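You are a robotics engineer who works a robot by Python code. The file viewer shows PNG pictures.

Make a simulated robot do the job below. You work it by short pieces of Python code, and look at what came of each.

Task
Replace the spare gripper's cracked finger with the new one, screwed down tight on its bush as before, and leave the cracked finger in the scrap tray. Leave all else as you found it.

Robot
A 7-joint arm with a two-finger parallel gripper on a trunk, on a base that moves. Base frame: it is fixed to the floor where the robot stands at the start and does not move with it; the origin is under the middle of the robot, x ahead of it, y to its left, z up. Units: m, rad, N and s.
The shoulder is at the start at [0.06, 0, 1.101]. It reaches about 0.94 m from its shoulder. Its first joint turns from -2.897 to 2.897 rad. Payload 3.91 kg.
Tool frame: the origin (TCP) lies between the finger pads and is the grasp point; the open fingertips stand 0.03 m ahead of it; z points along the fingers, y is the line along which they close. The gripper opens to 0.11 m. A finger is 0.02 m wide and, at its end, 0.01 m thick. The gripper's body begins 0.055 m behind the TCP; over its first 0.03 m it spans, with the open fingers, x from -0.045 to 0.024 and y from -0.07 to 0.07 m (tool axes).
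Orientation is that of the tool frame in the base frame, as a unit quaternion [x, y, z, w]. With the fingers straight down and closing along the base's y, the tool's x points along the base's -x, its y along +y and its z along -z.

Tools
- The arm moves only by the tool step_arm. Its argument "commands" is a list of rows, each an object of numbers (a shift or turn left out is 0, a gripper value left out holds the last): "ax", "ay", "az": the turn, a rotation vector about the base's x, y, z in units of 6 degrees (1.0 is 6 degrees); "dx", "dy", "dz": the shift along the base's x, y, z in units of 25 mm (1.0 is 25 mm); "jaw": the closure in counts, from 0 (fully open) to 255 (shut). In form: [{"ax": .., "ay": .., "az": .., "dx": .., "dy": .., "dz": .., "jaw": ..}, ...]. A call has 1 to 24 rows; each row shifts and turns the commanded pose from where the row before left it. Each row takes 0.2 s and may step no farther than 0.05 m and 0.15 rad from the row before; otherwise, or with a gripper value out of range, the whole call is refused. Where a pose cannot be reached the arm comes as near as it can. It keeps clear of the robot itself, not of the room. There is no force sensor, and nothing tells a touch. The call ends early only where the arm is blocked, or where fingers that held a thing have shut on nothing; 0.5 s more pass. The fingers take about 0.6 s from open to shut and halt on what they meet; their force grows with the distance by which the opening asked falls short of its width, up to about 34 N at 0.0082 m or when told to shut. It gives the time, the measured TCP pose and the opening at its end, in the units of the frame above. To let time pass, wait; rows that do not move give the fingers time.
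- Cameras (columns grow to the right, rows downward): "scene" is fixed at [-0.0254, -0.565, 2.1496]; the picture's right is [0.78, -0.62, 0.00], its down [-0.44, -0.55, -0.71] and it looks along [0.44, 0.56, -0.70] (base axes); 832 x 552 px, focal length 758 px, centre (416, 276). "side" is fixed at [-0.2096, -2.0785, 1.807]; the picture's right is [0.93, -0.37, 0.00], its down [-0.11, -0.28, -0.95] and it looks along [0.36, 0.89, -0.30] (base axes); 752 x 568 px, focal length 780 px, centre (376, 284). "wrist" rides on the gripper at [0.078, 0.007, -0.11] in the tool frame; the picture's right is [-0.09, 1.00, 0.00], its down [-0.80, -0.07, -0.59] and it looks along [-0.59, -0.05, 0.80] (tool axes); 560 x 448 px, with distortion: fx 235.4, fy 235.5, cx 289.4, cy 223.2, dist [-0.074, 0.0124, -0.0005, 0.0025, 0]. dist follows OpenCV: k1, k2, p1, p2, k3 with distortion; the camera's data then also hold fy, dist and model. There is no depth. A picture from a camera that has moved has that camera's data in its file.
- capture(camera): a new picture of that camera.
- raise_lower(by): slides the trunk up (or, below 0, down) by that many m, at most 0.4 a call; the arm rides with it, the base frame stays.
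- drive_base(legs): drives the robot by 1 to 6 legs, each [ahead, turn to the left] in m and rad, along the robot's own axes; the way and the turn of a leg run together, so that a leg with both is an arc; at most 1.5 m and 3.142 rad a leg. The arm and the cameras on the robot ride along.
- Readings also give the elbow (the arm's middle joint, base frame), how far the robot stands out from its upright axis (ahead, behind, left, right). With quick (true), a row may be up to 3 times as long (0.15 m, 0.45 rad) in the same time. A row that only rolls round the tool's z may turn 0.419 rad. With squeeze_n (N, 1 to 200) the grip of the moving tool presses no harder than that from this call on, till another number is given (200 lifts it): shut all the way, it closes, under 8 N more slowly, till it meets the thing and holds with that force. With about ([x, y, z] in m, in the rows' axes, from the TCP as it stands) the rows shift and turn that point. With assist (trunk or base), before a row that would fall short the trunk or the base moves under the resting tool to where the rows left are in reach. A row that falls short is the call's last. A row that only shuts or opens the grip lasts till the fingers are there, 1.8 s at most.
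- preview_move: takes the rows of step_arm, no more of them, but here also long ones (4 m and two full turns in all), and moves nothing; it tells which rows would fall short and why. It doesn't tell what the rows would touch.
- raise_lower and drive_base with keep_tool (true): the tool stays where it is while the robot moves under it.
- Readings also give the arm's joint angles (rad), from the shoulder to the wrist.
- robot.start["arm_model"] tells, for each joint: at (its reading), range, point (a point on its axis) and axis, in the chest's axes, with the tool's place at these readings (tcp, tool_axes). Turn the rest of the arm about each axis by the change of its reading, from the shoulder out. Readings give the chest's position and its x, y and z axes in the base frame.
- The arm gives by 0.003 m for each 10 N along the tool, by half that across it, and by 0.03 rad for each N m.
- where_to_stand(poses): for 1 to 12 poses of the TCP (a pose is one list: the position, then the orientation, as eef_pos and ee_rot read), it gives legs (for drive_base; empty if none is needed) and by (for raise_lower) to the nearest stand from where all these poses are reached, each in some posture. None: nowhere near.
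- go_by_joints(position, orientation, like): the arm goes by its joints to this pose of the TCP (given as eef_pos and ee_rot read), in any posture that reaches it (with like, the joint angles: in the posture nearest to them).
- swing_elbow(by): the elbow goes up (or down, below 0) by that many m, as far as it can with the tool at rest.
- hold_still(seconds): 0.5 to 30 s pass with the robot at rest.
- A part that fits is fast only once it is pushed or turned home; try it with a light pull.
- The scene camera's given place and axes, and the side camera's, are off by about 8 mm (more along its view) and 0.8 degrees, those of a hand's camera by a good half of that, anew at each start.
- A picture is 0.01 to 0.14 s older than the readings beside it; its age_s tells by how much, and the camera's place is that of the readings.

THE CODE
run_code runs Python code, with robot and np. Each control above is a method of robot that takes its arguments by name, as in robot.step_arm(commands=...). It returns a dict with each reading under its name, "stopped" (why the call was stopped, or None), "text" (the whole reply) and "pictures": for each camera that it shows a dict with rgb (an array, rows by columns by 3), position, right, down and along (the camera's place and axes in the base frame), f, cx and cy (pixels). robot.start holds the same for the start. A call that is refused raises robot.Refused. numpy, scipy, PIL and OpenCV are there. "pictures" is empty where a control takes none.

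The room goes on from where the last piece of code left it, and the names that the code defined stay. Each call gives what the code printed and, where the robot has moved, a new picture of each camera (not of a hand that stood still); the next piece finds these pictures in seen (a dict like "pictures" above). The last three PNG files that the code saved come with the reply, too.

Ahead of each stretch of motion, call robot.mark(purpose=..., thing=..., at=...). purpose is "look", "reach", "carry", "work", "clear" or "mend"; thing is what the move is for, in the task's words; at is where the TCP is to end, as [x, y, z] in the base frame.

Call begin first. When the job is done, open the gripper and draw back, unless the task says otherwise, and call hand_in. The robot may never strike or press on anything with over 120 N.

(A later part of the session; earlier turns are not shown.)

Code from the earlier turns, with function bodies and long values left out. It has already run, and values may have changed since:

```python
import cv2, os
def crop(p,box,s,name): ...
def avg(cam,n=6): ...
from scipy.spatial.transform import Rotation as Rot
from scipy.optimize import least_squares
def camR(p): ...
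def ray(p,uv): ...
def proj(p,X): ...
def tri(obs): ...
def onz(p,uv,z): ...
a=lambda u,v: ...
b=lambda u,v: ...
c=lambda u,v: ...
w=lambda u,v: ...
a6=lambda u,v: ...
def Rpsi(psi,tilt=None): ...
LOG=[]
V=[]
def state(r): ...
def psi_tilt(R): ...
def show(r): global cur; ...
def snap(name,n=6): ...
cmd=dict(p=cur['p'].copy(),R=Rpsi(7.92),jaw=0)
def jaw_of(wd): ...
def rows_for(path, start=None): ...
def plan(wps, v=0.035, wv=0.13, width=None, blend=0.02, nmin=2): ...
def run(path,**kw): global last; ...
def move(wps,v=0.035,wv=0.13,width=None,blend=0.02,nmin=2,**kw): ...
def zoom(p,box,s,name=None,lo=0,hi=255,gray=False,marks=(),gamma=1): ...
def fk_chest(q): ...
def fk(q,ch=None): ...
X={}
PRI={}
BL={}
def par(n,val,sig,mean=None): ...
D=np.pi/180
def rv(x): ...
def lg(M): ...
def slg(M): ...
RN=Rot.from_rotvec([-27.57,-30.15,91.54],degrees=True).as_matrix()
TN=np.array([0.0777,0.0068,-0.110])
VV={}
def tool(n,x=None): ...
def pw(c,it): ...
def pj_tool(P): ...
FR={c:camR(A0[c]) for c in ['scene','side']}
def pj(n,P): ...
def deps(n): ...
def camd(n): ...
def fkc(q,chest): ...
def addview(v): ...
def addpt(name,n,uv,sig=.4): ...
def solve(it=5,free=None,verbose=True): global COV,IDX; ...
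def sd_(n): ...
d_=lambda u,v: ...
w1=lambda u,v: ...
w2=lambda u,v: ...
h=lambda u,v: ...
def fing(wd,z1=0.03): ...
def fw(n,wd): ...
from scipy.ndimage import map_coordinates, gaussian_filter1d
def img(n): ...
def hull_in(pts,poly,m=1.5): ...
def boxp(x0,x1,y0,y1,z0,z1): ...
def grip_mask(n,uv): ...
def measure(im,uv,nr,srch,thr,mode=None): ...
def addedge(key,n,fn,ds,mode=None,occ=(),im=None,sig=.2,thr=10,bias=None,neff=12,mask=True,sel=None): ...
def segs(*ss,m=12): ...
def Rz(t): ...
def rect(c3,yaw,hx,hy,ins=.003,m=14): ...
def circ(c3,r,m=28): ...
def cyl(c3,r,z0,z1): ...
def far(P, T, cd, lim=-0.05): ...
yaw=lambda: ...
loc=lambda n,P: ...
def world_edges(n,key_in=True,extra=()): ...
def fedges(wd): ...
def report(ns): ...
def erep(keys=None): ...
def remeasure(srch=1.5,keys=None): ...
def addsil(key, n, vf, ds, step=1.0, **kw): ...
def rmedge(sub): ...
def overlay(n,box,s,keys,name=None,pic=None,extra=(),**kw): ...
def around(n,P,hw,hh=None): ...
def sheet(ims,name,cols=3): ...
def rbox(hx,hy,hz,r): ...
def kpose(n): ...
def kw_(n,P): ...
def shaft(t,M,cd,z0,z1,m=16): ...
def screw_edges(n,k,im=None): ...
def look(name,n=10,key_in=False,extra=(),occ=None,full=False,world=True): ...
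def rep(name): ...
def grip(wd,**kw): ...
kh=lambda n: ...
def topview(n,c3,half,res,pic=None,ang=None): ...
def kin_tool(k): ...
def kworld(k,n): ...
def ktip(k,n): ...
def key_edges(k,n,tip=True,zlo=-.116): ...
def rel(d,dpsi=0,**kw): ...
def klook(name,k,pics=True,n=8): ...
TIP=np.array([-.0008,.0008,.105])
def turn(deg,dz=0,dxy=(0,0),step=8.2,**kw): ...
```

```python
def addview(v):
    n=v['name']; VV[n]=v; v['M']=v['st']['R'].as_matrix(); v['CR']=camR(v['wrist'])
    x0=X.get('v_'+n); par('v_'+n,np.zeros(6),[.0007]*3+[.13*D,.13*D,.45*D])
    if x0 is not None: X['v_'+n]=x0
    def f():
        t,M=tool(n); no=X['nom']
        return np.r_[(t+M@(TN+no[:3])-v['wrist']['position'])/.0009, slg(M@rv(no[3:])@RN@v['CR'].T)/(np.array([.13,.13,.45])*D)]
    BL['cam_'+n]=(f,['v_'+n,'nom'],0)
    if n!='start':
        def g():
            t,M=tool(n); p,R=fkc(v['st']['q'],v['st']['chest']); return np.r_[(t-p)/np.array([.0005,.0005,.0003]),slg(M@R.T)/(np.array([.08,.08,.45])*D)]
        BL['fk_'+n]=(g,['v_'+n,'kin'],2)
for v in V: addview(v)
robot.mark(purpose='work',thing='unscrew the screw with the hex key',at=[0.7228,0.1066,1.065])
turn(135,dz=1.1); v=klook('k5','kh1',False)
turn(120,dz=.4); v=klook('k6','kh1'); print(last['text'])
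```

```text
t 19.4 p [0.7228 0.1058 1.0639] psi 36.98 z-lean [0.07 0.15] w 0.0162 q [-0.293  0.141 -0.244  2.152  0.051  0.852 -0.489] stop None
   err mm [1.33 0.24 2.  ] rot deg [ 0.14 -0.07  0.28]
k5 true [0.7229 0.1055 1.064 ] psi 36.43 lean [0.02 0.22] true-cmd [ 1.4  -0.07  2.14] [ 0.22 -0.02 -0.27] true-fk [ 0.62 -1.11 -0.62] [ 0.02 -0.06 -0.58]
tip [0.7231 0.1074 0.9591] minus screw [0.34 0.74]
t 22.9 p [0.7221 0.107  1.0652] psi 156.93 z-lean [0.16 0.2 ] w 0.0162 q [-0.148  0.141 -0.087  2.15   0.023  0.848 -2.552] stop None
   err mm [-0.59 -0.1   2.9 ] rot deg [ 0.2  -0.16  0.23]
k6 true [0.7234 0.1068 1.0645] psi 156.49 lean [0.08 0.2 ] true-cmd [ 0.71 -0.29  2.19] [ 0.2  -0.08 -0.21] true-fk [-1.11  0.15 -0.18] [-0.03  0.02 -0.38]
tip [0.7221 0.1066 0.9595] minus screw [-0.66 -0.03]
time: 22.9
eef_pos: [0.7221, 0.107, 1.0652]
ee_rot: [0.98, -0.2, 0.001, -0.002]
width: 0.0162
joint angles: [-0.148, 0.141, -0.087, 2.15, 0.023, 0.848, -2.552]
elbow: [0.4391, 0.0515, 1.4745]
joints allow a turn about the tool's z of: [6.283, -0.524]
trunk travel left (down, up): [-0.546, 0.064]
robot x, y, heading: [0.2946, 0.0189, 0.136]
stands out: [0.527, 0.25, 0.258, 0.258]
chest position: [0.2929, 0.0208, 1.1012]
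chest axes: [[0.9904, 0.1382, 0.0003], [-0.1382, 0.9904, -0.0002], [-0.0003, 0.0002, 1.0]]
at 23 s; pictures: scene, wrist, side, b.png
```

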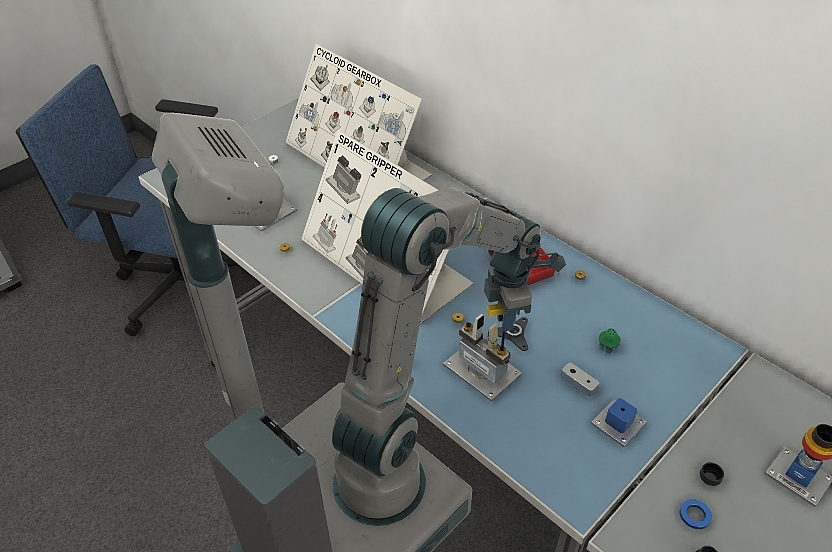

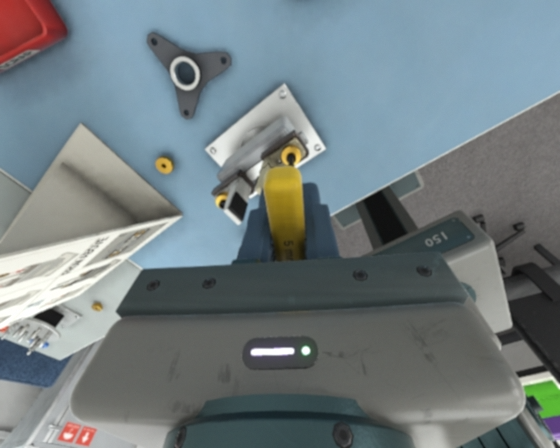

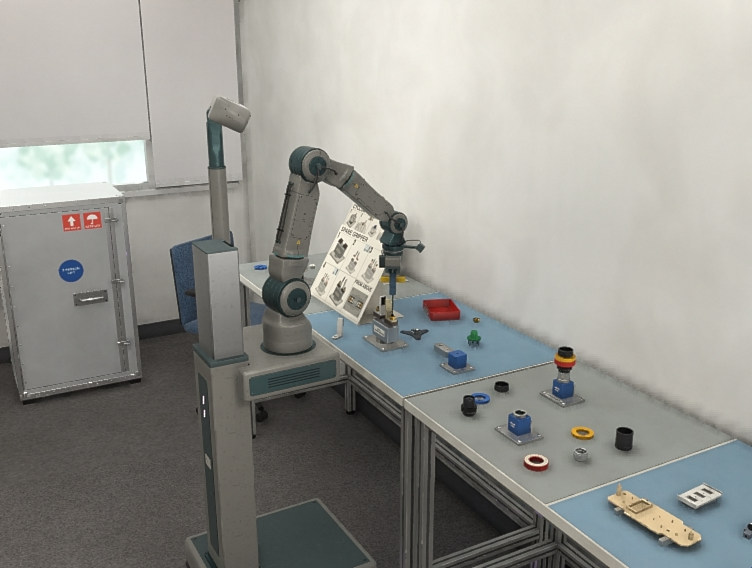

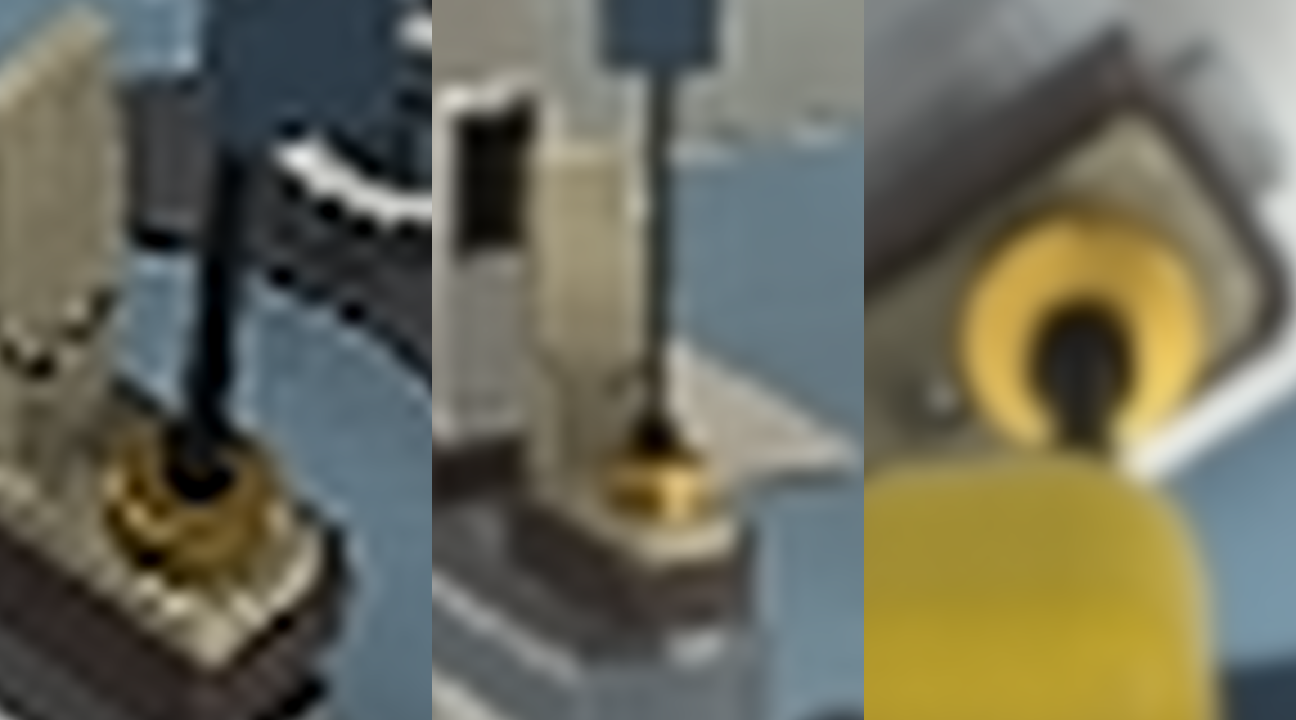

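```python
import time
print(np.array([s['chest'] for s in LOG]))
CHEST=np.mean([s['chest'] for s in LOG],0)
for v in V[1:]: v['st']['chest_read']=v['st']['chest']; v['st']['chest']=CHEST
_state=state
def state(r):
    s=_state(r); s['chest_read']=s['chest'].copy()
    if np.abs(s['chest']-CHEST).max()<.0025: s['chest']=CHEST
    else: print('CHEST MOVED',s['chest'])
    return s
for n in ['k2','k3','k4','k5','k6']: BL['tip_'+n]=(lambda n=n:(ktip('kh1',n)[:2]-X['scr'])/.0003,['kh1','kL','scr','v_'+n],0)
PRI['kp'][0][3:]=.04;PRI['kp'][1][3:]=.0001; PRI['gp'][0][3:]=[.05,.07];PRI['gp'][1][3:]=.0001; PRI['pk'][0][3:6]=[.016,.04,.02];PRI['pk'][1][3:6]=.00005
t0=time.time()
for s_ in (1.2,1.2): remeasure(s_); solve(1)
print(time.time()-t0)
report(['he','intr','yaw','kp','gp','pk','kh1','kL','scr','scl','bsh'])
print('tip in tool',kin_tool('kh1')[0]-kin_tool('kh1')[1][:,2]*X['kL'][0])
for v in V[5:]: rep(v['name'])
print((X['scr']-X['gp'][:2])@Rz(yaw())[:2,:2],(X['scl']-X['gp'][:2])@Rz(yaw())[:2,:2])
sheet([zoom(VV[n][c_],around(c_,[*X['scr'],.96],7),24) for c_ in FR for n in ['k2','k4','k5','k6']],'a.png',4)
```

```text
[[0.292  0.0196 1.1004]
 [0.2923 0.021  1.1005]
 [0.292  0.021  1.1005]
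 [0.2923 0.0209 1.1005]
 [0.2922 0.0209 1.1005]
 [0.2922 0.021  1.1005]
 [0.2923 0.0211 1.1005]
 [0.2921 0.021  1.1005]
 [0.2918 0.0209 1.1006]
 [0.2918 0.0209 1.1005]
 [0.2918 0.0209 1.1005]
 [0.2923 0.0213 1.1005]
 [0.2929 0.0208 1.1012]]
cost 653.3 N 1453
cost 557.2 N 1453
2.474569082260132
he [ 5.55  1.31 -3.41  6.79 -0.06  3.38] [0.2  0.16 0.38 0.8  1.23 0.83]
intr [  -1.13   14.73 -580.44] [  1.1  195.58 297.05]
yaw [118.82] [1.2]
kp [ 840.77 -125.38  855.     39.95   40.08] [0.27 0.28 0.49 0.05 0.06]
gp [716.93 152.29 855.24  49.86  69.92] [0.23 0.22 0.49 0.06 0.07]
pk [856.34  -2.44 868.81  15.97  40.    20.01   6.83   3.93] [0.21 0.23 0.47 0.03 0.04 0.03 0.09 0.08]
kh1 [ -0.06   0.14 -16.81  -7.3   -3.48  -3.9 ] [0.59 0.21 1.29 2.2  5.   6.83]
kL [121.97] [1.6]
scr [722.54 106.61] [0.19 0.19]
scl [711.69 198.1 ] [0.26 0.24]
bsh [956.02   9.64   2.35   4.91   5.28] [0.51 0.15 0.5  0.12 0.35]
tip in tool [-0.0005  0.001   0.1052]
atkey true [ 0.8402 -0.1252  0.9626] psi -83.32 lean [-0.13  0.09] true-cmd [ 0.5  -0.27  2.06] [ 0.09  0.13 -0.02] true-fk [-0.07 -0.23 -0.03] [-0.03  0.04  0.02]
keygrip true [ 0.8401 -0.1249  0.9623] psi -83.25 lean [-0.14  0.1 ] true-cmd [0.37 0.02 1.83] [0.1  0.14 0.05] true-fk [-0.2   0.06 -0.26] [-0.02  0.05  0.09]
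k_above true [0.7229 0.1075 1.0812] psi -143.35 lean [0.   0.01] true-cmd [0.65 0.55 1.2 ] [ 0.01 -0.   -0.05] true-fk [ 0.09  0.31 -0.08] [-0.01  0.05  0.15]
k1 true [0.7228 0.1076 1.0672] psi -143.26 lean [ 0.03 -0.01] true-cmd [0.8  0.21 0.74] [-0.01 -0.03  0.04] true-fk [-0.08 -0.2   0.12] [ 0.03 -0.01  0.04]
k2 true [0.7224 0.1078 1.0635] psi -143.26 lean [-0.    0.02] true-cmd [ 0.57 -0.04  2.02] [0.02 0.   0.04] true-fk [ 0.33 -0.11  0.01] [-0.02 -0.02  0.05]
k3 true [0.722  0.1075 1.0636] psi -128.95 lean [0.03 0.08] true-cmd [ 0.46 -0.34  2.82] [ 0.08 -0.03 -0.65] true-fk [-0.35  0.06 -0.06] [ 0.02  0.01 -0.57]
k4 true [0.7218 0.1071 1.0638] psi -99.01 lean [-0.02  0.1 ] true-cmd [ 0.86 -0.48  3.02] [ 0.1   0.02 -0.71] true-fk [-0.12 -0.06  0.19] [ 0.06 -0.04 -0.68]
k5 true [0.7227 0.1054 1.0643] psi 36.53 lean [0.01 0.24] true-cmd [ 1.22 -0.21  2.35] [ 0.24 -0.01 -0.17] true-fk [ 0.44 -0.57 -0.51] [ 0.01 -0.03 -0.45]
k6 true [0.7231 0.1069 1.0643] psi 156.58 lean [0.09 0.21] true-cmd [ 0.37 -0.24  1.96] [ 0.21 -0.09 -0.12] true-fk [-0.54  0.09  0.2 ] [-0.04  0.04 -0.25]
[ 0.0002 -0.046 ] [0.0002 0.0461]
at 23 s; pictures: a.png
```

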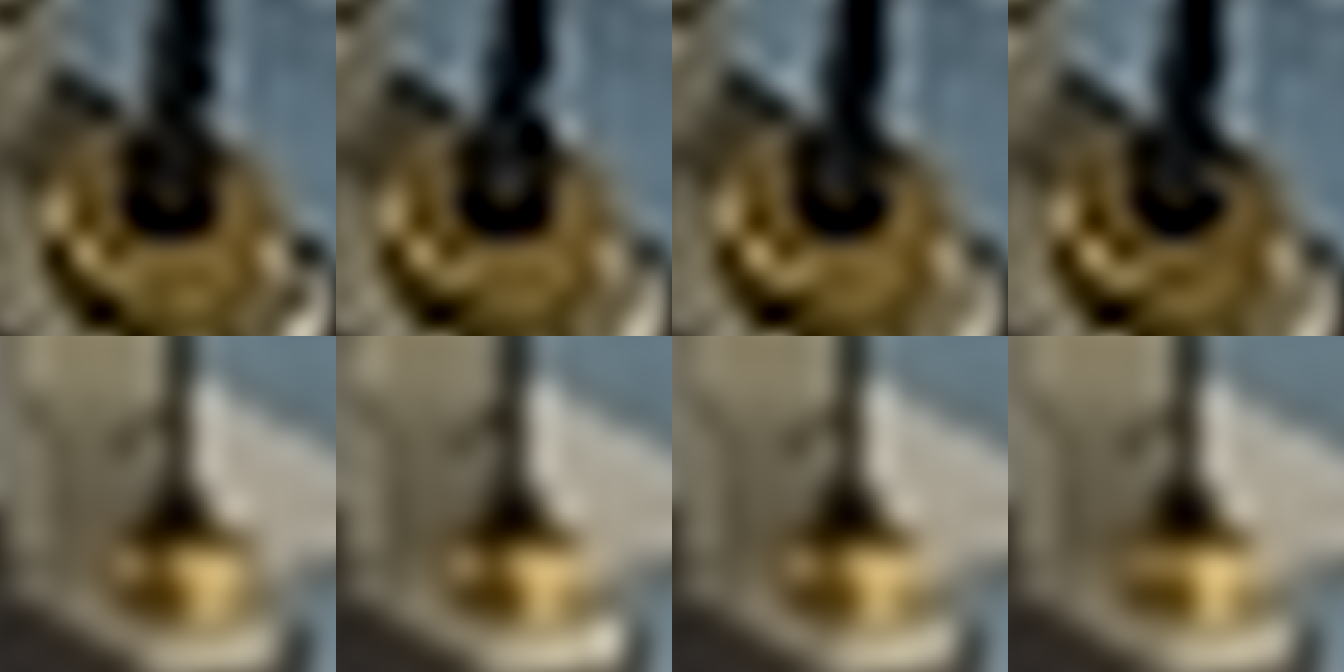

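```python
state=_state
for v in V[1:]: v['st']['chest']=v['st']['chest_read']
TIP=np.array([-.0005,.0009,.105])
SC0=X['scr']-np.array([.0007,-.0001])   # commanded place of the screw axis
print(cmd['p']+cmd['R'].apply(TIP), SC0)
rel([0,0,7.5],v=.004); v=klook('k7','kh1')
```

```text
[0.7219 0.1065 0.9573] [0.7218 0.1067]
t 23.8 p [0.724  0.108  1.0716] psi 156.82 z-lean [0.14 0.09] w 0.0161 q [-0.152  0.131 -0.086  2.14   0.016  0.867 -2.543] stop None
   err mm [1.31 0.9  1.8 ] rot deg [ 0.09 -0.14  0.12]
k7 true [0.7244 0.1072 1.0712] psi 156.81 lean [0.11 0.02] true-cmd [1.67 0.07 1.37] [ 0.02 -0.11  0.11] true-fk [-0.63 -0.43 -0.21] [-0.02  0.11 -0.06]
tip [0.7237 0.1065 0.966 ] minus screw [ 1.18 -0.16]
at 24 s; pictures: scene, wrist, side, b.png
```

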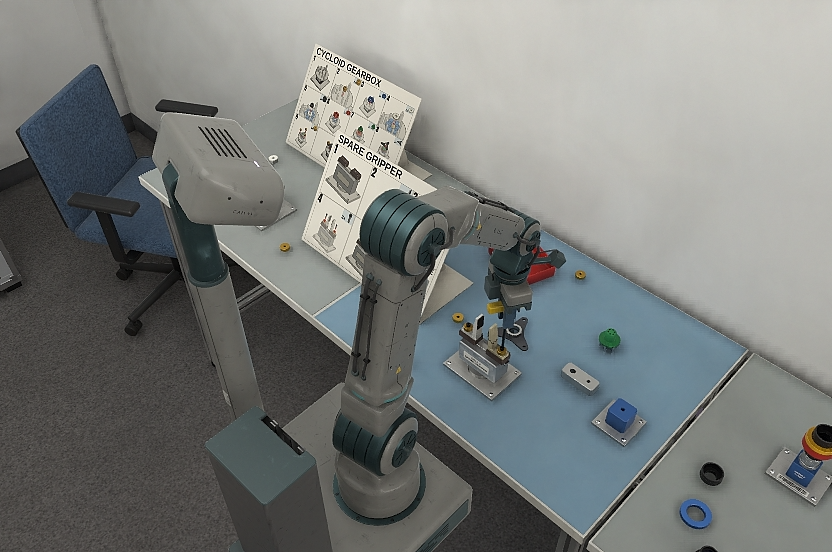

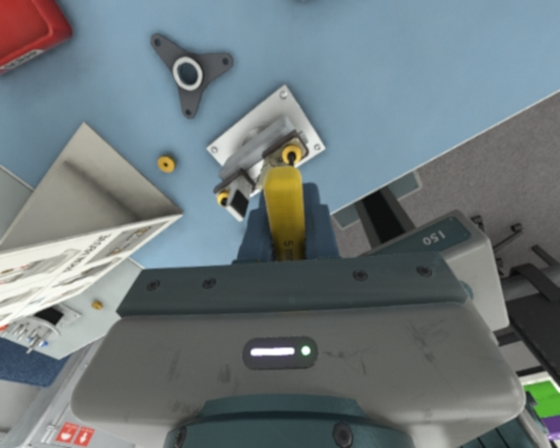

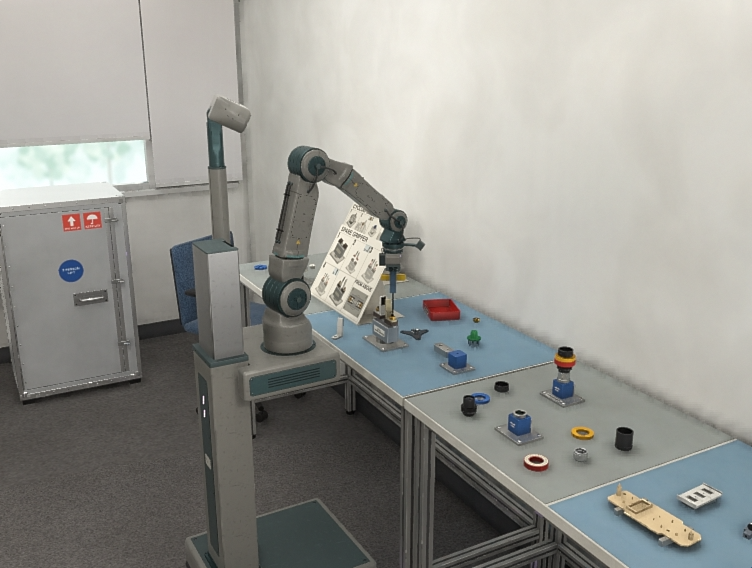

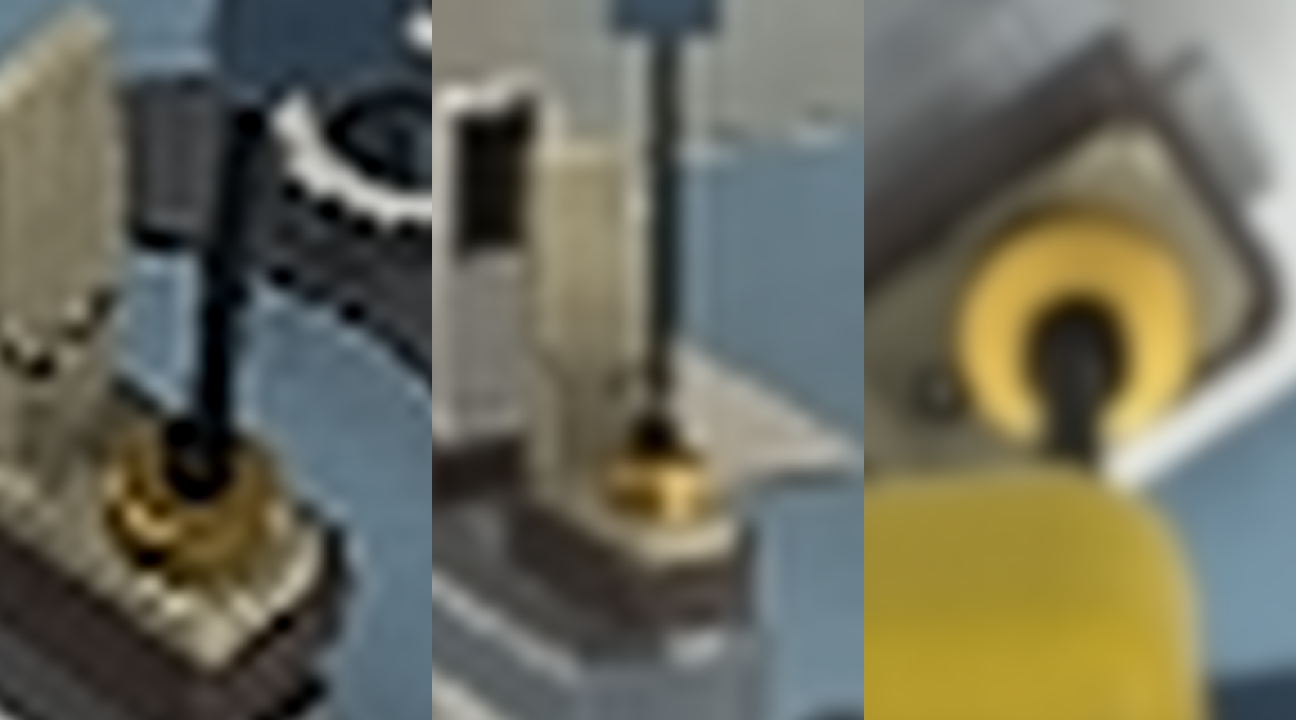

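```python
def rollpath(deg,p=None,R0=None,step=22):
    p=cmd['p'] if p is None else p; R0=cmd['R'] if R0 is None else R0
    n=int(np.ceil(abs(deg)/step))+1; wt=np.ones(n); wt[0]=wt[-1]=.5; s=np.cumsum(wt)/wt.sum()
    return [(p,Rot.from_euler('z',deg*x,degrees=True)*R0,None) for x in s]
NK=[8]
def kl(k='kh1',pics=False):
    n='k%d'%NK[0]; NK[0]+=1; klook(n,k,pics); return n
run(rollpath(-302)); n=kl()
e=(X['scr']-ktip('kh1',n)[:2])*1e3
p0=cmd['p']+np.r_[e,0]*1e-3
move([(p0+[0,0,-.002],cmd['R']),(np.r_[p0[:2],1.0618],cmd['R'])],v=.0025); n=kl(pics=True)
```

```text
t 27.2 p [0.7231 0.108  1.0698] psi -145.20 z-lean [-0.08 -0.14] w 0.0161 q [-0.635  0.157 -0.613  2.138  0.115  0.878  2.627] stop None
   err mm [0.41 0.9  0.  ] rot deg [-0.14  0.08  0.1 ]
k8 true [0.724  0.1072 1.0703] psi -144.46 lean [-0.05 -0.06] true-cmd [1.27 0.13 0.5 ] [-0.06  0.05  0.84] true-fk [-0.38  0.91 -0.59] [0.05 0.08 0.74]
tip [0.7241 0.106  0.9652] minus screw [ 1.53 -0.6 ]
t 28.3 p [0.7222 0.1081 1.0644] psi -145.09 z-lean [-0.07 -0.14] w 0.0161 q [-0.634  0.166 -0.609  2.149  0.124  0.86   2.62 ] stop None
   err mm [1.04 0.4  2.6 ] rot deg [-0.14  0.08  0.21]
k9 true [0.7226 0.1076 1.0645] psi -144.87 lean [-0.03 -0.06] true-cmd [ 1.44 -0.07  2.74] [-0.06  0.03  0.43] true-fk [-0.32 -0.09 -0.26] [-0.    0.04  0.16]
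tip [0.7227 0.1064 0.9594] minus screw [ 0.2  -0.21]
at 28 s; pictures: scene, wrist, side, b.png
```

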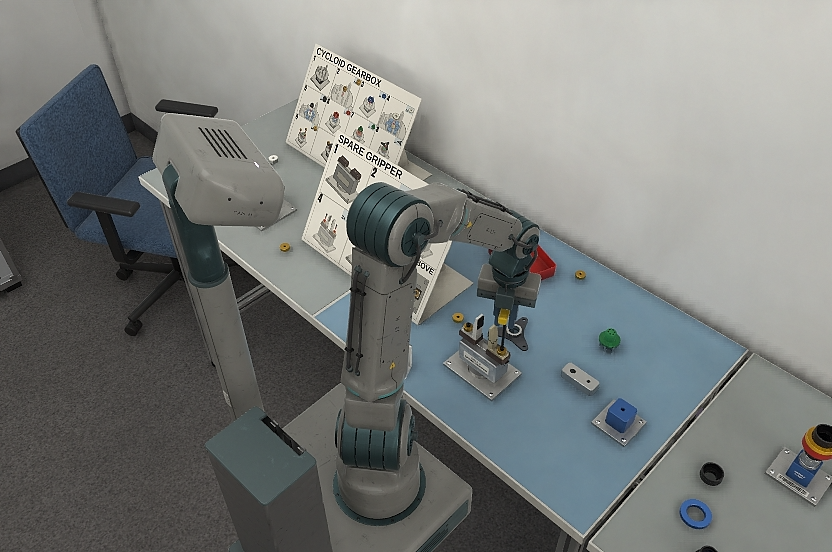

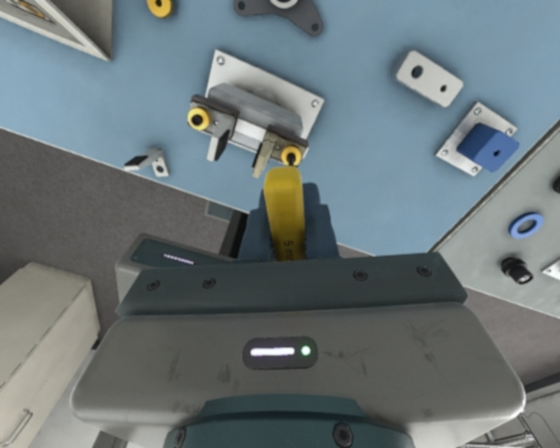

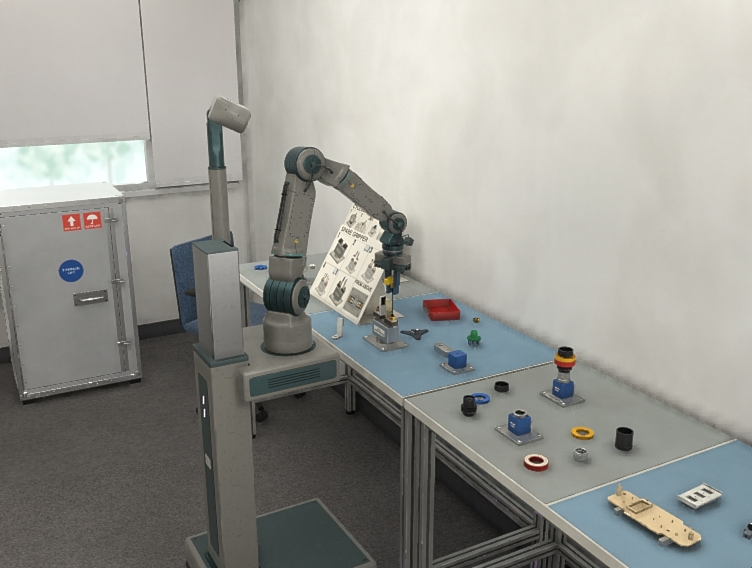

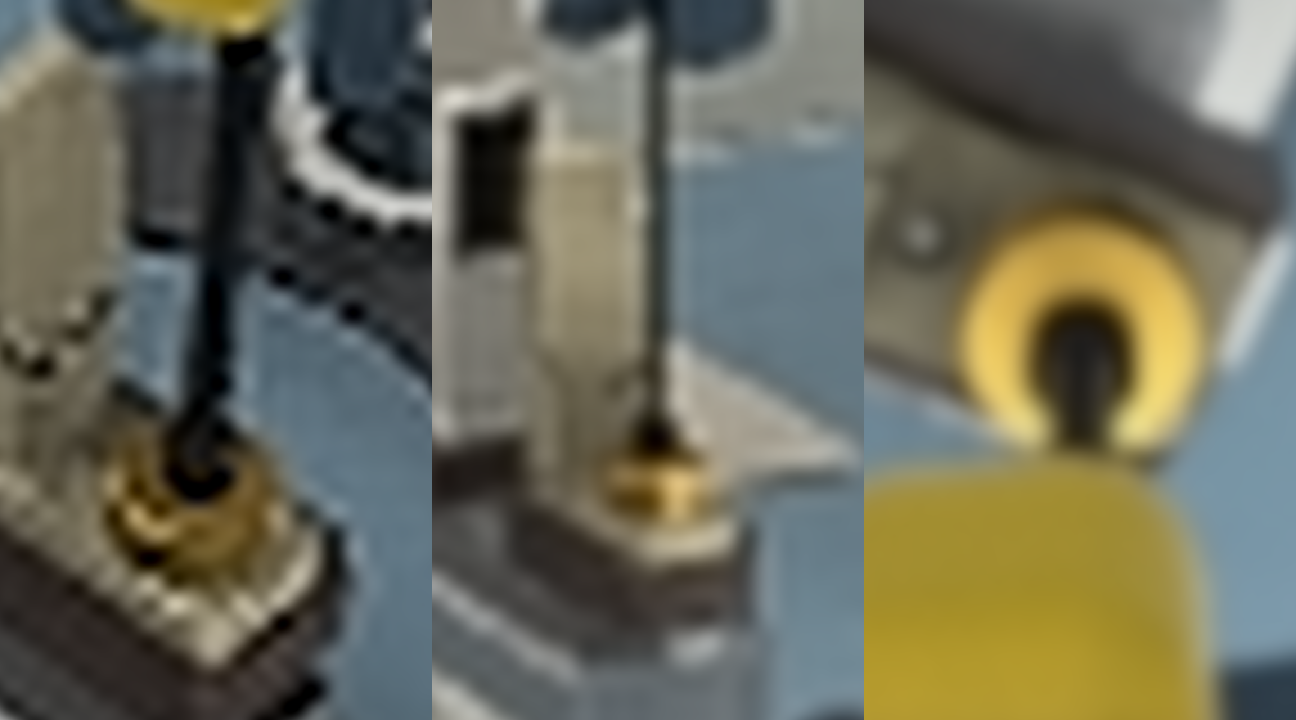

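```python
turn(151,dz=.9); n=kl()
turn(151,dz=.45); n=kl(pics=True)
```

```text
t 32.5 p [0.7222 0.1064 1.0661] psi 5.73 z-lean [-0.12  0.11] w 0.0161 q [-0.325  0.143 -0.278  2.149  0.054  0.859  0.052] stop None
   err mm [1.35 0.67 3.4 ] rot deg [0.11 0.12 0.03]
k10 true [0.7225 0.1059 1.0652] psi 5.43 lean [-0.19  0.09] true-cmd [1.61 0.19 2.45] [ 0.09  0.19 -0.27] true-fk [-0.22  0.26  0.18] [ 0.04 -0.06 -0.35]
tip [0.7225 0.1072 0.96  ] minus screw [-0.05  0.54]
t 36.7 p [0.7235 0.1065 1.0662] psi 156.46 z-lean [ 0.11 -0.02] w 0.0161 q [-0.056  0.14   0.016  2.145 -0.003  0.859 -2.517] stop None
   err mm [ 1.42 -0.81  3.05] rot deg [-0.02 -0.11 -0.24]
k11 true [0.7237 0.107  1.0654] psi 155.79 lean [-0.08 -0.04] true-cmd [ 1.58 -0.29  2.27] [-0.04  0.08 -0.91] true-fk [-0.18  0.17  0.07] [ 0.06 -0.06 -0.59]
tip [0.7227 0.1062 0.9603] minus screw [ 0.12 -0.42]
at 37 s; pictures: scene, wrist, side, b.png
```

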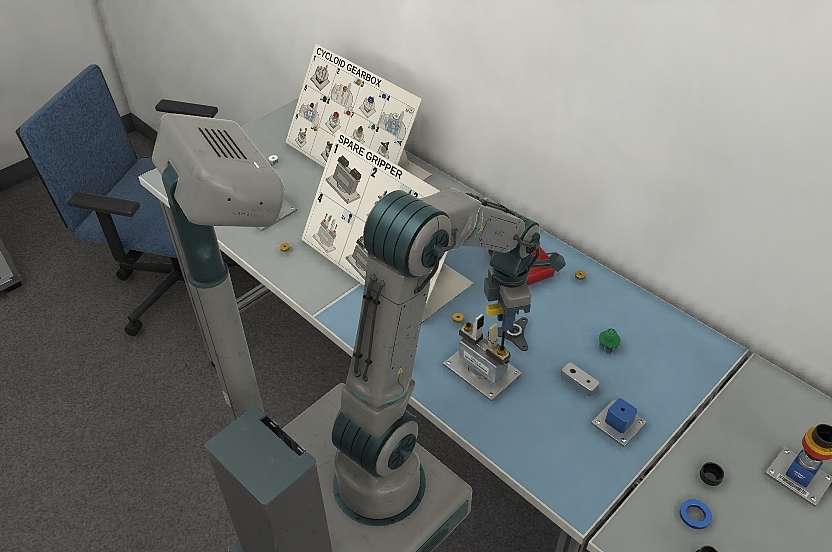

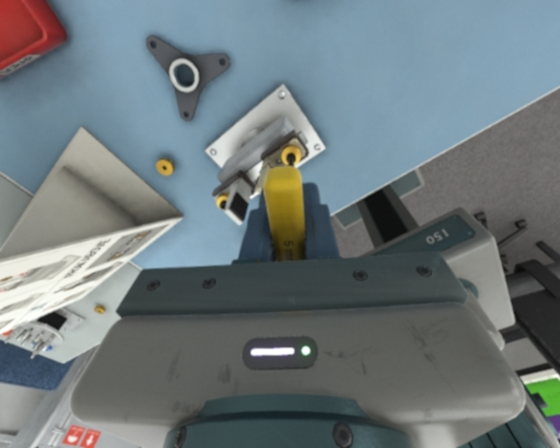

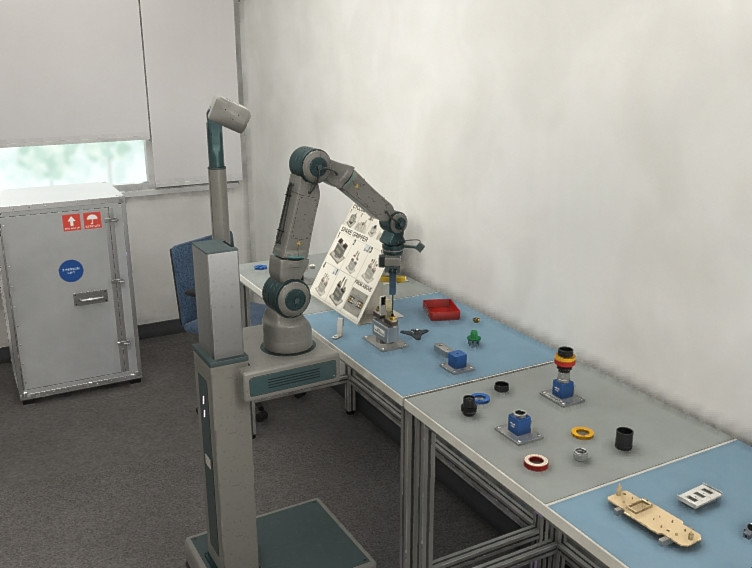

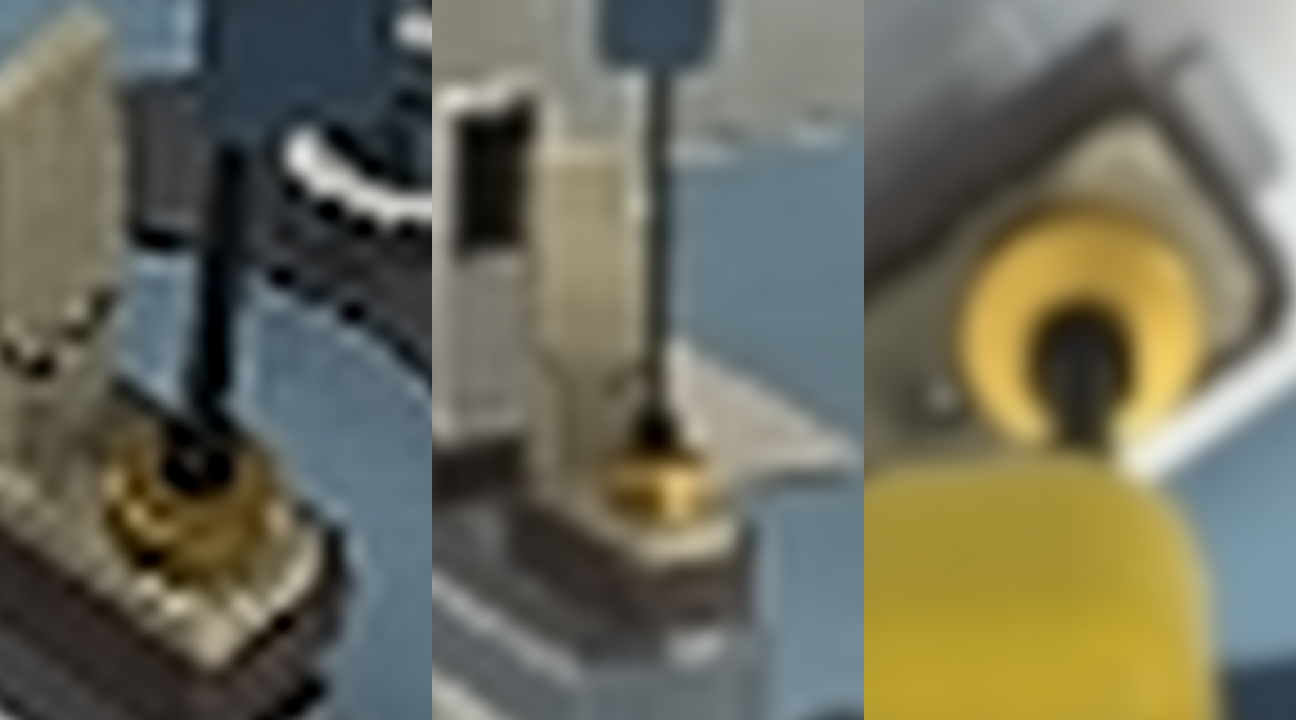

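```python
def reseat(deg,k='kh1',lift=7.5):
    z0=cmd['p'][2]; up=cmd['p']+[0,0,lift*1e-3]
    run([(cmd['p']+[0,0,lift*.5e-3],cmd['R'],None),(up,cmd['R'],None),(up,cmd['R'],None)]+rollpath(deg,up)); n=kl(k)
    e=X['scr']-ktip(k,n)[:2]; p0=cmd['p']+np.r_[e,0]
    move([(p0+[0,0,-.002],cmd['R']),(np.r_[p0[:2],z0-.0003],cmd['R'])],v=.0025); return kl(k)
zb=tool(n)[0][2]; n=reseat(-302); print('seat diff mm',(tool(n)[0][2]-zb)*1e3)
if abs(tool(n)[0][2]-zb)<.0008:
    turn(151,dz=.7); n=kl()
    turn(151,dz=.45); n=kl(pics=True)
```

```text
t 40.7 p [0.7225 0.1075 1.0705] psi -145.09 z-lean [-0.07 -0.14] w 0.0161 q [-0.546  0.148 -0.515  2.14   0.093  0.874  2.648] stop None
   err mm [ 0.42  0.19 -0.15] rot deg [-0.14  0.08  0.21]
k12 true [0.7234 0.1072 1.0701] psi -144.95 lean [-0.03 -0.03] true-cmd [ 1.31 -0.12 -0.52] [-0.03  0.03  0.35] true-fk [-0.54  1.09 -0.64] [0.06 0.09 0.21]
tip [0.7235 0.106  0.965 ] minus screw [ 0.99 -0.6 ]
t 41.8 p [0.7212 0.1087 1.0668] psi -144.98 z-lean [0. 0.] w 0.0161 q [-0.546  0.157 -0.511  2.149  0.098  0.859  2.646] stop None
   err mm [0.11 0.8  3.95] rot deg [0.   0.   0.32]
k13 true [0.7227 0.1078 1.0653] psi -144.93 lean [ 0.   -0.11] true-cmd [ 1.59 -0.12  2.4 ] [-0.11 -0.    0.37] true-fk [0.07 0.2  0.13] [ 0.05 -0.04  0.11]
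tip [0.7229 0.1065 0.9601] minus screw [ 0.34 -0.15]
seat diff mm -0.1657870852540544
t 46.3 p [0.7222 0.1064 1.0645] psi 5.96 z-lean [-0.01  0.23] w 0.0161 q [-0.257  0.14  -0.204  2.149  0.042  0.857  0.063] stop None
   err mm [1.42 0.47 0.95] rot deg [0.23 0.01 0.26]
k14 true [0.722  0.1058 1.0656] psi 5.76 lean [-0.07  0.11] true-cmd [ 1.25 -0.16  2.1 ] [0.11 0.07 0.06] true-fk [-0.58 -0.15  0.14] [-0.05 -0.07 -0.14]
tip [0.7223 0.107  0.9605] minus screw [-0.27  0.44]
t 50.4 p [0.7232 0.1081 1.0664] psi 156.57 z-lean [ 0.11 -0.02] w 0.0161 q [-0.075  0.138 -0.002  2.149 -0.002  0.853 -2.522] stop None
   err mm [1.19 0.59 2.4 ] rot deg [-0.02 -0.11 -0.13]
k15 true [0.7233 0.1074 1.0657] psi 155.69 lean [ 0.15 -0.11] true-cmd [ 1.27 -0.1   1.72] [-0.11 -0.15 -1.01] true-fk [-0.14  1.63  0.38] [ 0.04 -0.04 -1.01]
tip [0.7227 0.1065 0.9606] minus screw [ 0.14 -0.15]
at 50 s; pictures: scene, wrist, side, b.png
```

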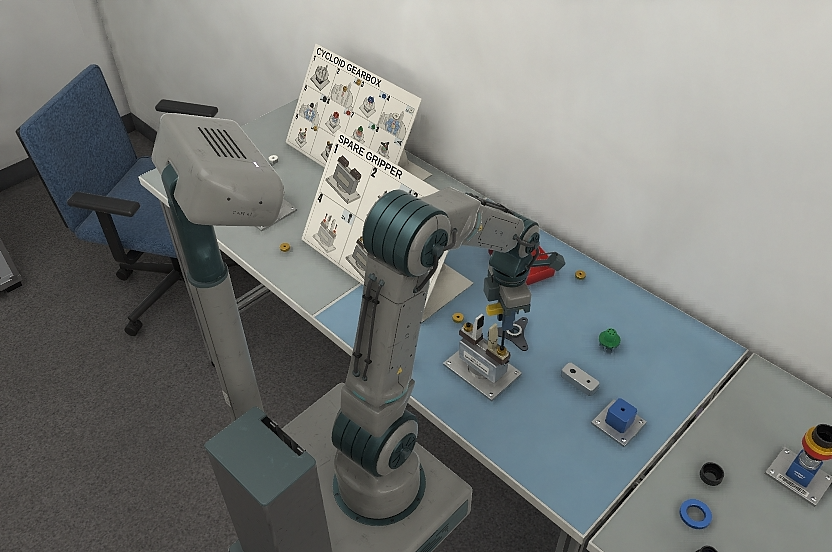

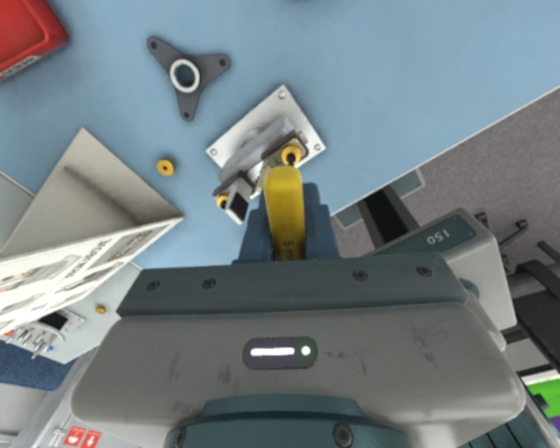

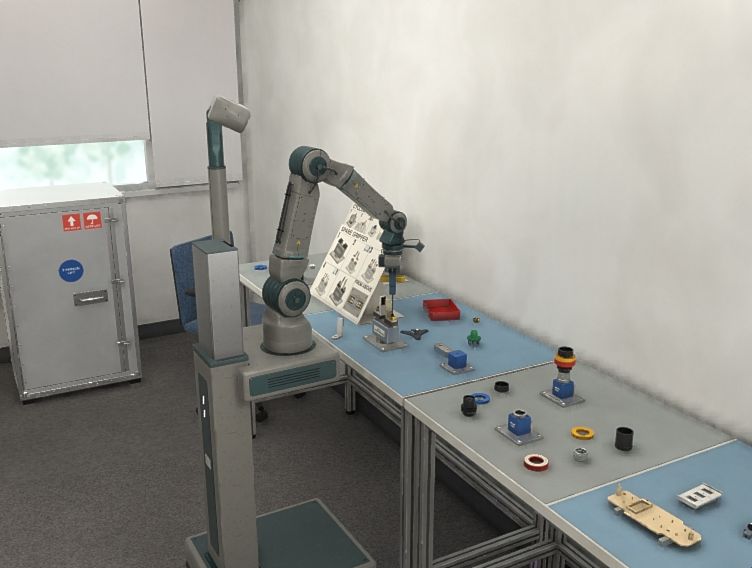

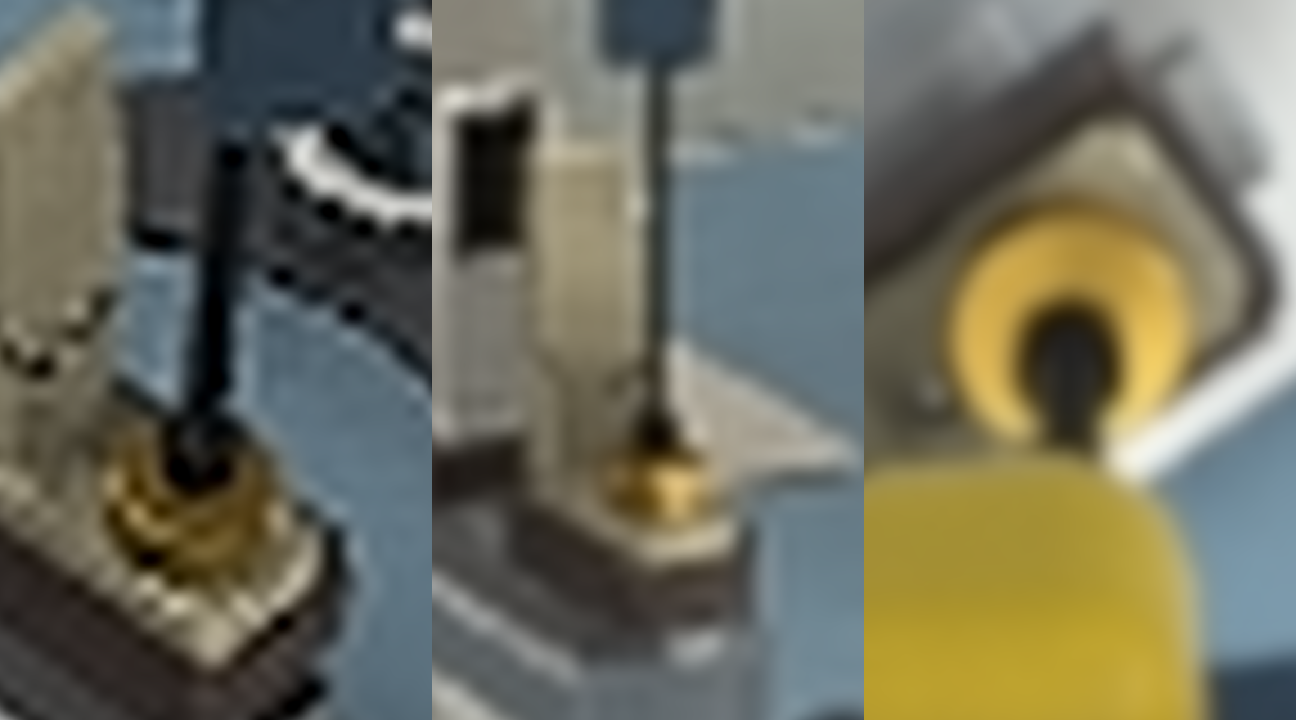

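```python
def imgonly(n):
    sv={k:BL.pop(k) for k in ['cam_'+n,'fk_'+n,'tip_'+n] if k in BL}; pr=PRI['v_'+n]; x0=X['v_'+n].copy()
    PRI['v_'+n]=(x0,np.array([.003]*3+[.002,.002,.02])); solve(2,['v_'+n],False); out=tool(n)[0].copy(); s=sd_('v_'+n)
    X['v_'+n]=x0; PRI['v_'+n]=pr; BL.update(sv); return out,s
for n in ['k2','k9','k13','k5','k10','k14','k6','k11','k15']:
    o,s=imgonly(n); im=img(n)
    hd=measure(im,np.c_[np.arange(277,290.),np.full(13,166.6)],np.tile([0,1.],(13,1)),1.5,5,[1,.4,-1])
    print(n,round(o[2]*1e3,2),round(s[2]*1e3,2),'fk z',round(fkc(VV[n]['st']['q'],VV[n]['st']['chest'])[0][2]*1e3,2),'handle edge',np.nanmedian(hd).round(2))
sheet([zoom(VV[n][c_],around(c_,[*X['scr'],.96],8),20) for c_ in FR for n in ['k2','k9','k13','k14']]+[zoom(VV[n][c_],around(c_,[*X['scr'],.96],8),20) for c_ in FR for n in ['k6','k11','k15','k10']],'a.png',4)
u=pj('side',[*X['scr'],.96])[0].astype(int)
for n in ['k2','k6','k11','k14','k15']: print(n,VV[n]['side']['f32'][u[1]-4:u[1]+4,u[0]-2:u[0]+3].mean((1,2)).round(0))
```

```text
k2 1063.58 0.25 fk z 1063.55 handle edge 0.54
k9 1064.37 0.25 fk z 1064.8 handle edge 0.45
k13 1065.17 0.25 fk z 1065.13 handle edge 0.44
k5 1064.23 0.28 fk z 1064.71 handle edge 0.35
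k10 1065.09 0.25 fk z 1064.97 handle edge 0.1
k14 1065.73 0.25 fk z 1065.51 handle edge 0.09
k6 1064.08 0.43 fk z 1064.71 handle edge 0.28
k11 1064.95 0.43 fk z 1065.35 handle edge 0.26
k15 1065.75 0.44 fk z 1065.34 handle edge 0.26
k2 [110. 112. 115.  93.  64.  56. 117. 101.]
k6 [111. 112. 116.  87.  63.  63. 125. 103.]
k11 [112. 113. 107.  79.  63.  65. 125. 103.]
k14 [102. 104. 106.  85.  65.  65. 119. 104.]
k15 [111. 113. 108.  82.  65.  64. 120. 105.]
at 50 s; pictures: a.png
```

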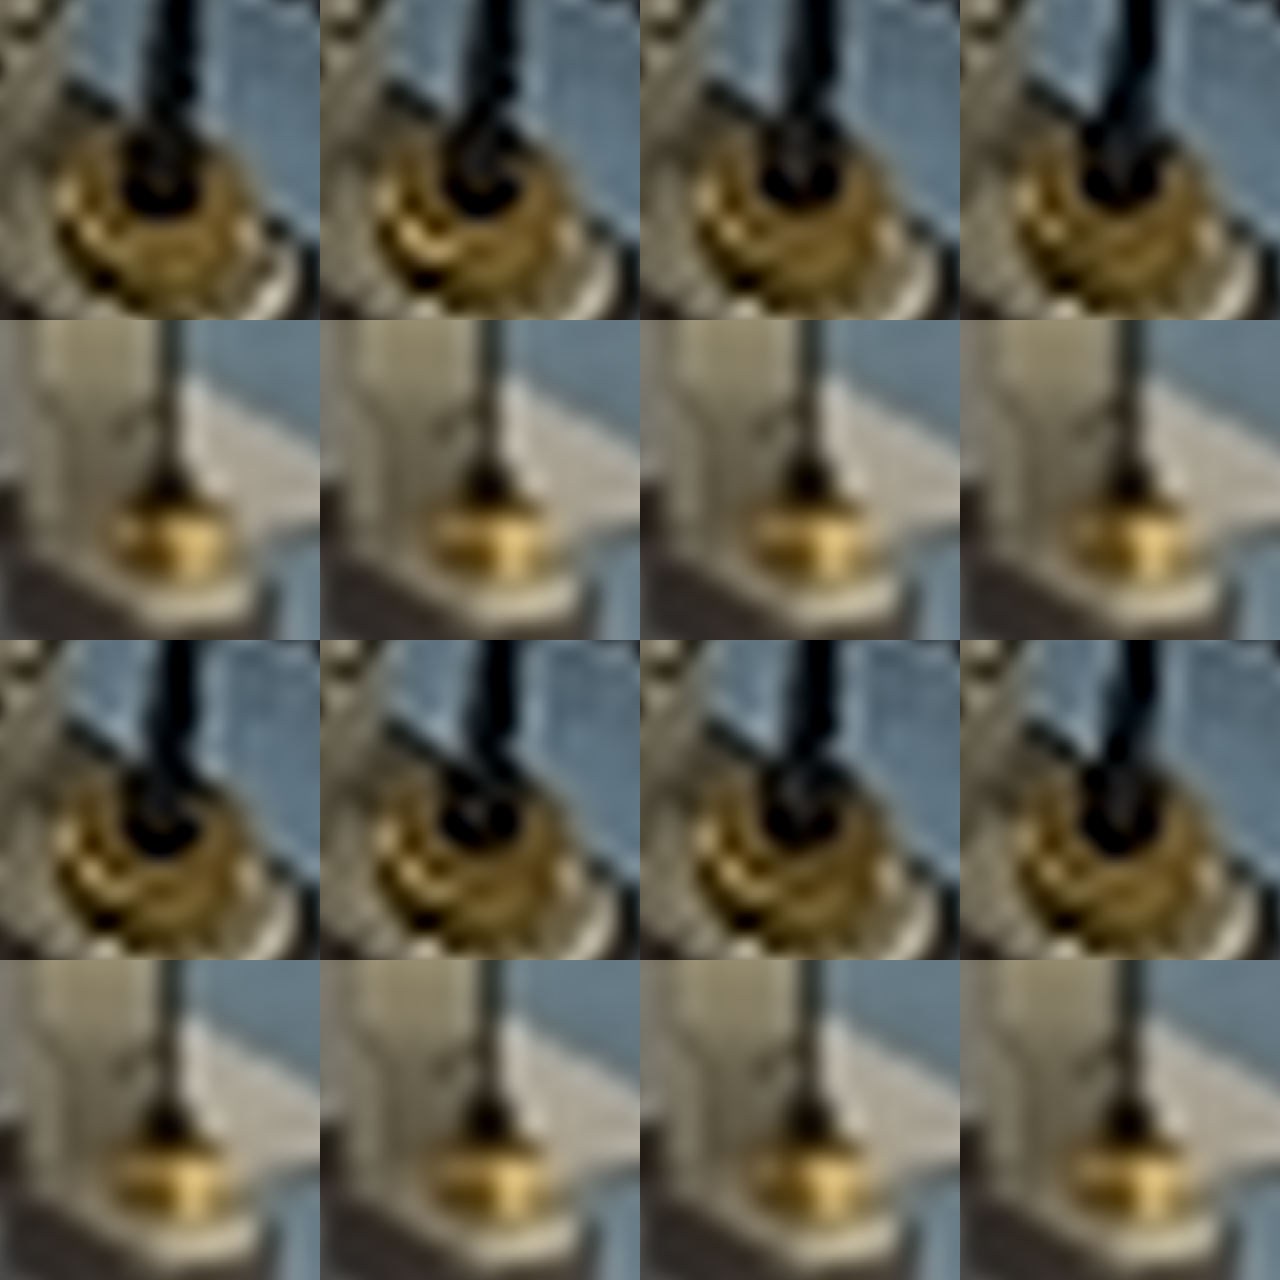

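```python
def shift(a_,b_,box):
    x0,y0,x1,y1=[int(t) for t in box]; A=cv2.GaussianBlur(a_['f32'].mean(2),(0,0),.8)[y0:y1,x0:x1].copy(); B=cv2.GaussianBlur(b_['f32'].mean(2),(0,0),.8)
    yy,xx=np.mgrid[y0:y1,x0:x1]
    f=lambda x:(map_coordinates(B[y0-8:y1+8,x0-8:x1+8],[yy-y0+8+x[1],xx-x0+8+x[0]],order=3)*x[2]-A).ravel()
    return least_squares(f,[0.01,0.01,1],diff_step=None,loss='soft_l1',f_scale=3,jac=lambda x:np.array([(f(x+d)-f(x-d))/.04 for d in np.eye(3)*.02]).T).x[:2]
for a_,b_ in [('k2','k9'),('k9','k13'),('k6','k11'),('k10','k14'),('k11','k15'),('k6','k7')]:
    J=[];r=[]
    for c_,hw in[('scene',26),('side',20)]:
        P=tool(a_)[0]+[0,0,.045]; s=shift(VV[a_][c_],VV[b_][c_],around(c_,P,hw)); r+=list(s); J.append(((pj(c_,P+np.eye(3)*1e-3)-pj(c_,P))).T)
    print(a_,b_,np.linalg.lstsq(np.vstack(J),r,rcond=None)[0].round(2),np.round(r,2),'BA',((tool(b_)[0]-tool(a_)[0])*1e3).round(2))
print(np.array([VV['k%d'%i]['st']['chest'] for i in range(2,16)]))
```

```text
k2 k9 [0.21 0.35 0.58] [-0.04 -0.35  0.05 -0.23] BA [ 0.24 -0.13  1.02]
k9 k13 [-0.17 -0.09  0.61] [ 0.   -0.16 -0.05 -0.16] BA [0.08 0.15 0.71]
k6 k11 [0.18 1.29 0.27] [-0.38 -0.53 -0.12 -0.18] BA [0.6  0.15 1.15]
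k10 k14 [0.39 0.26 0.49] [ 0.09 -0.36  0.05 -0.17] BA [-0.43 -0.16  0.5 ]
k11 k15 [-0.32  0.05  0.54] [-0.12 -0.13 -0.1  -0.16] BA [-0.39  0.4   0.3 ]
k6 k7 [0.77 0.81 6.1 ] [ 0.25 -2.64  0.14 -1.94] BA [1.31 0.31 6.9 ]
[[0.2918 0.0209 1.1006]
 [0.2918 0.0209 1.1005]
 [0.2918 0.0209 1.1005]
 [0.2923 0.0213 1.1005]
 [0.2929 0.0208 1.1012]
 [0.2933 0.0207 1.1012]
 [0.2929 0.0208 1.1002]
 [0.2927 0.0206 1.1003]
 [0.2928 0.0209 1.1002]
 [0.2927 0.0207 1.1002]
 [0.2928 0.0207 1.1005]
 [0.2926 0.0206 1.1006]
 [0.2925 0.0206 1.1005]
 [0.2927 0.0192 1.1006]]
at 50 s; pictures: none, as the robot has not moved
```

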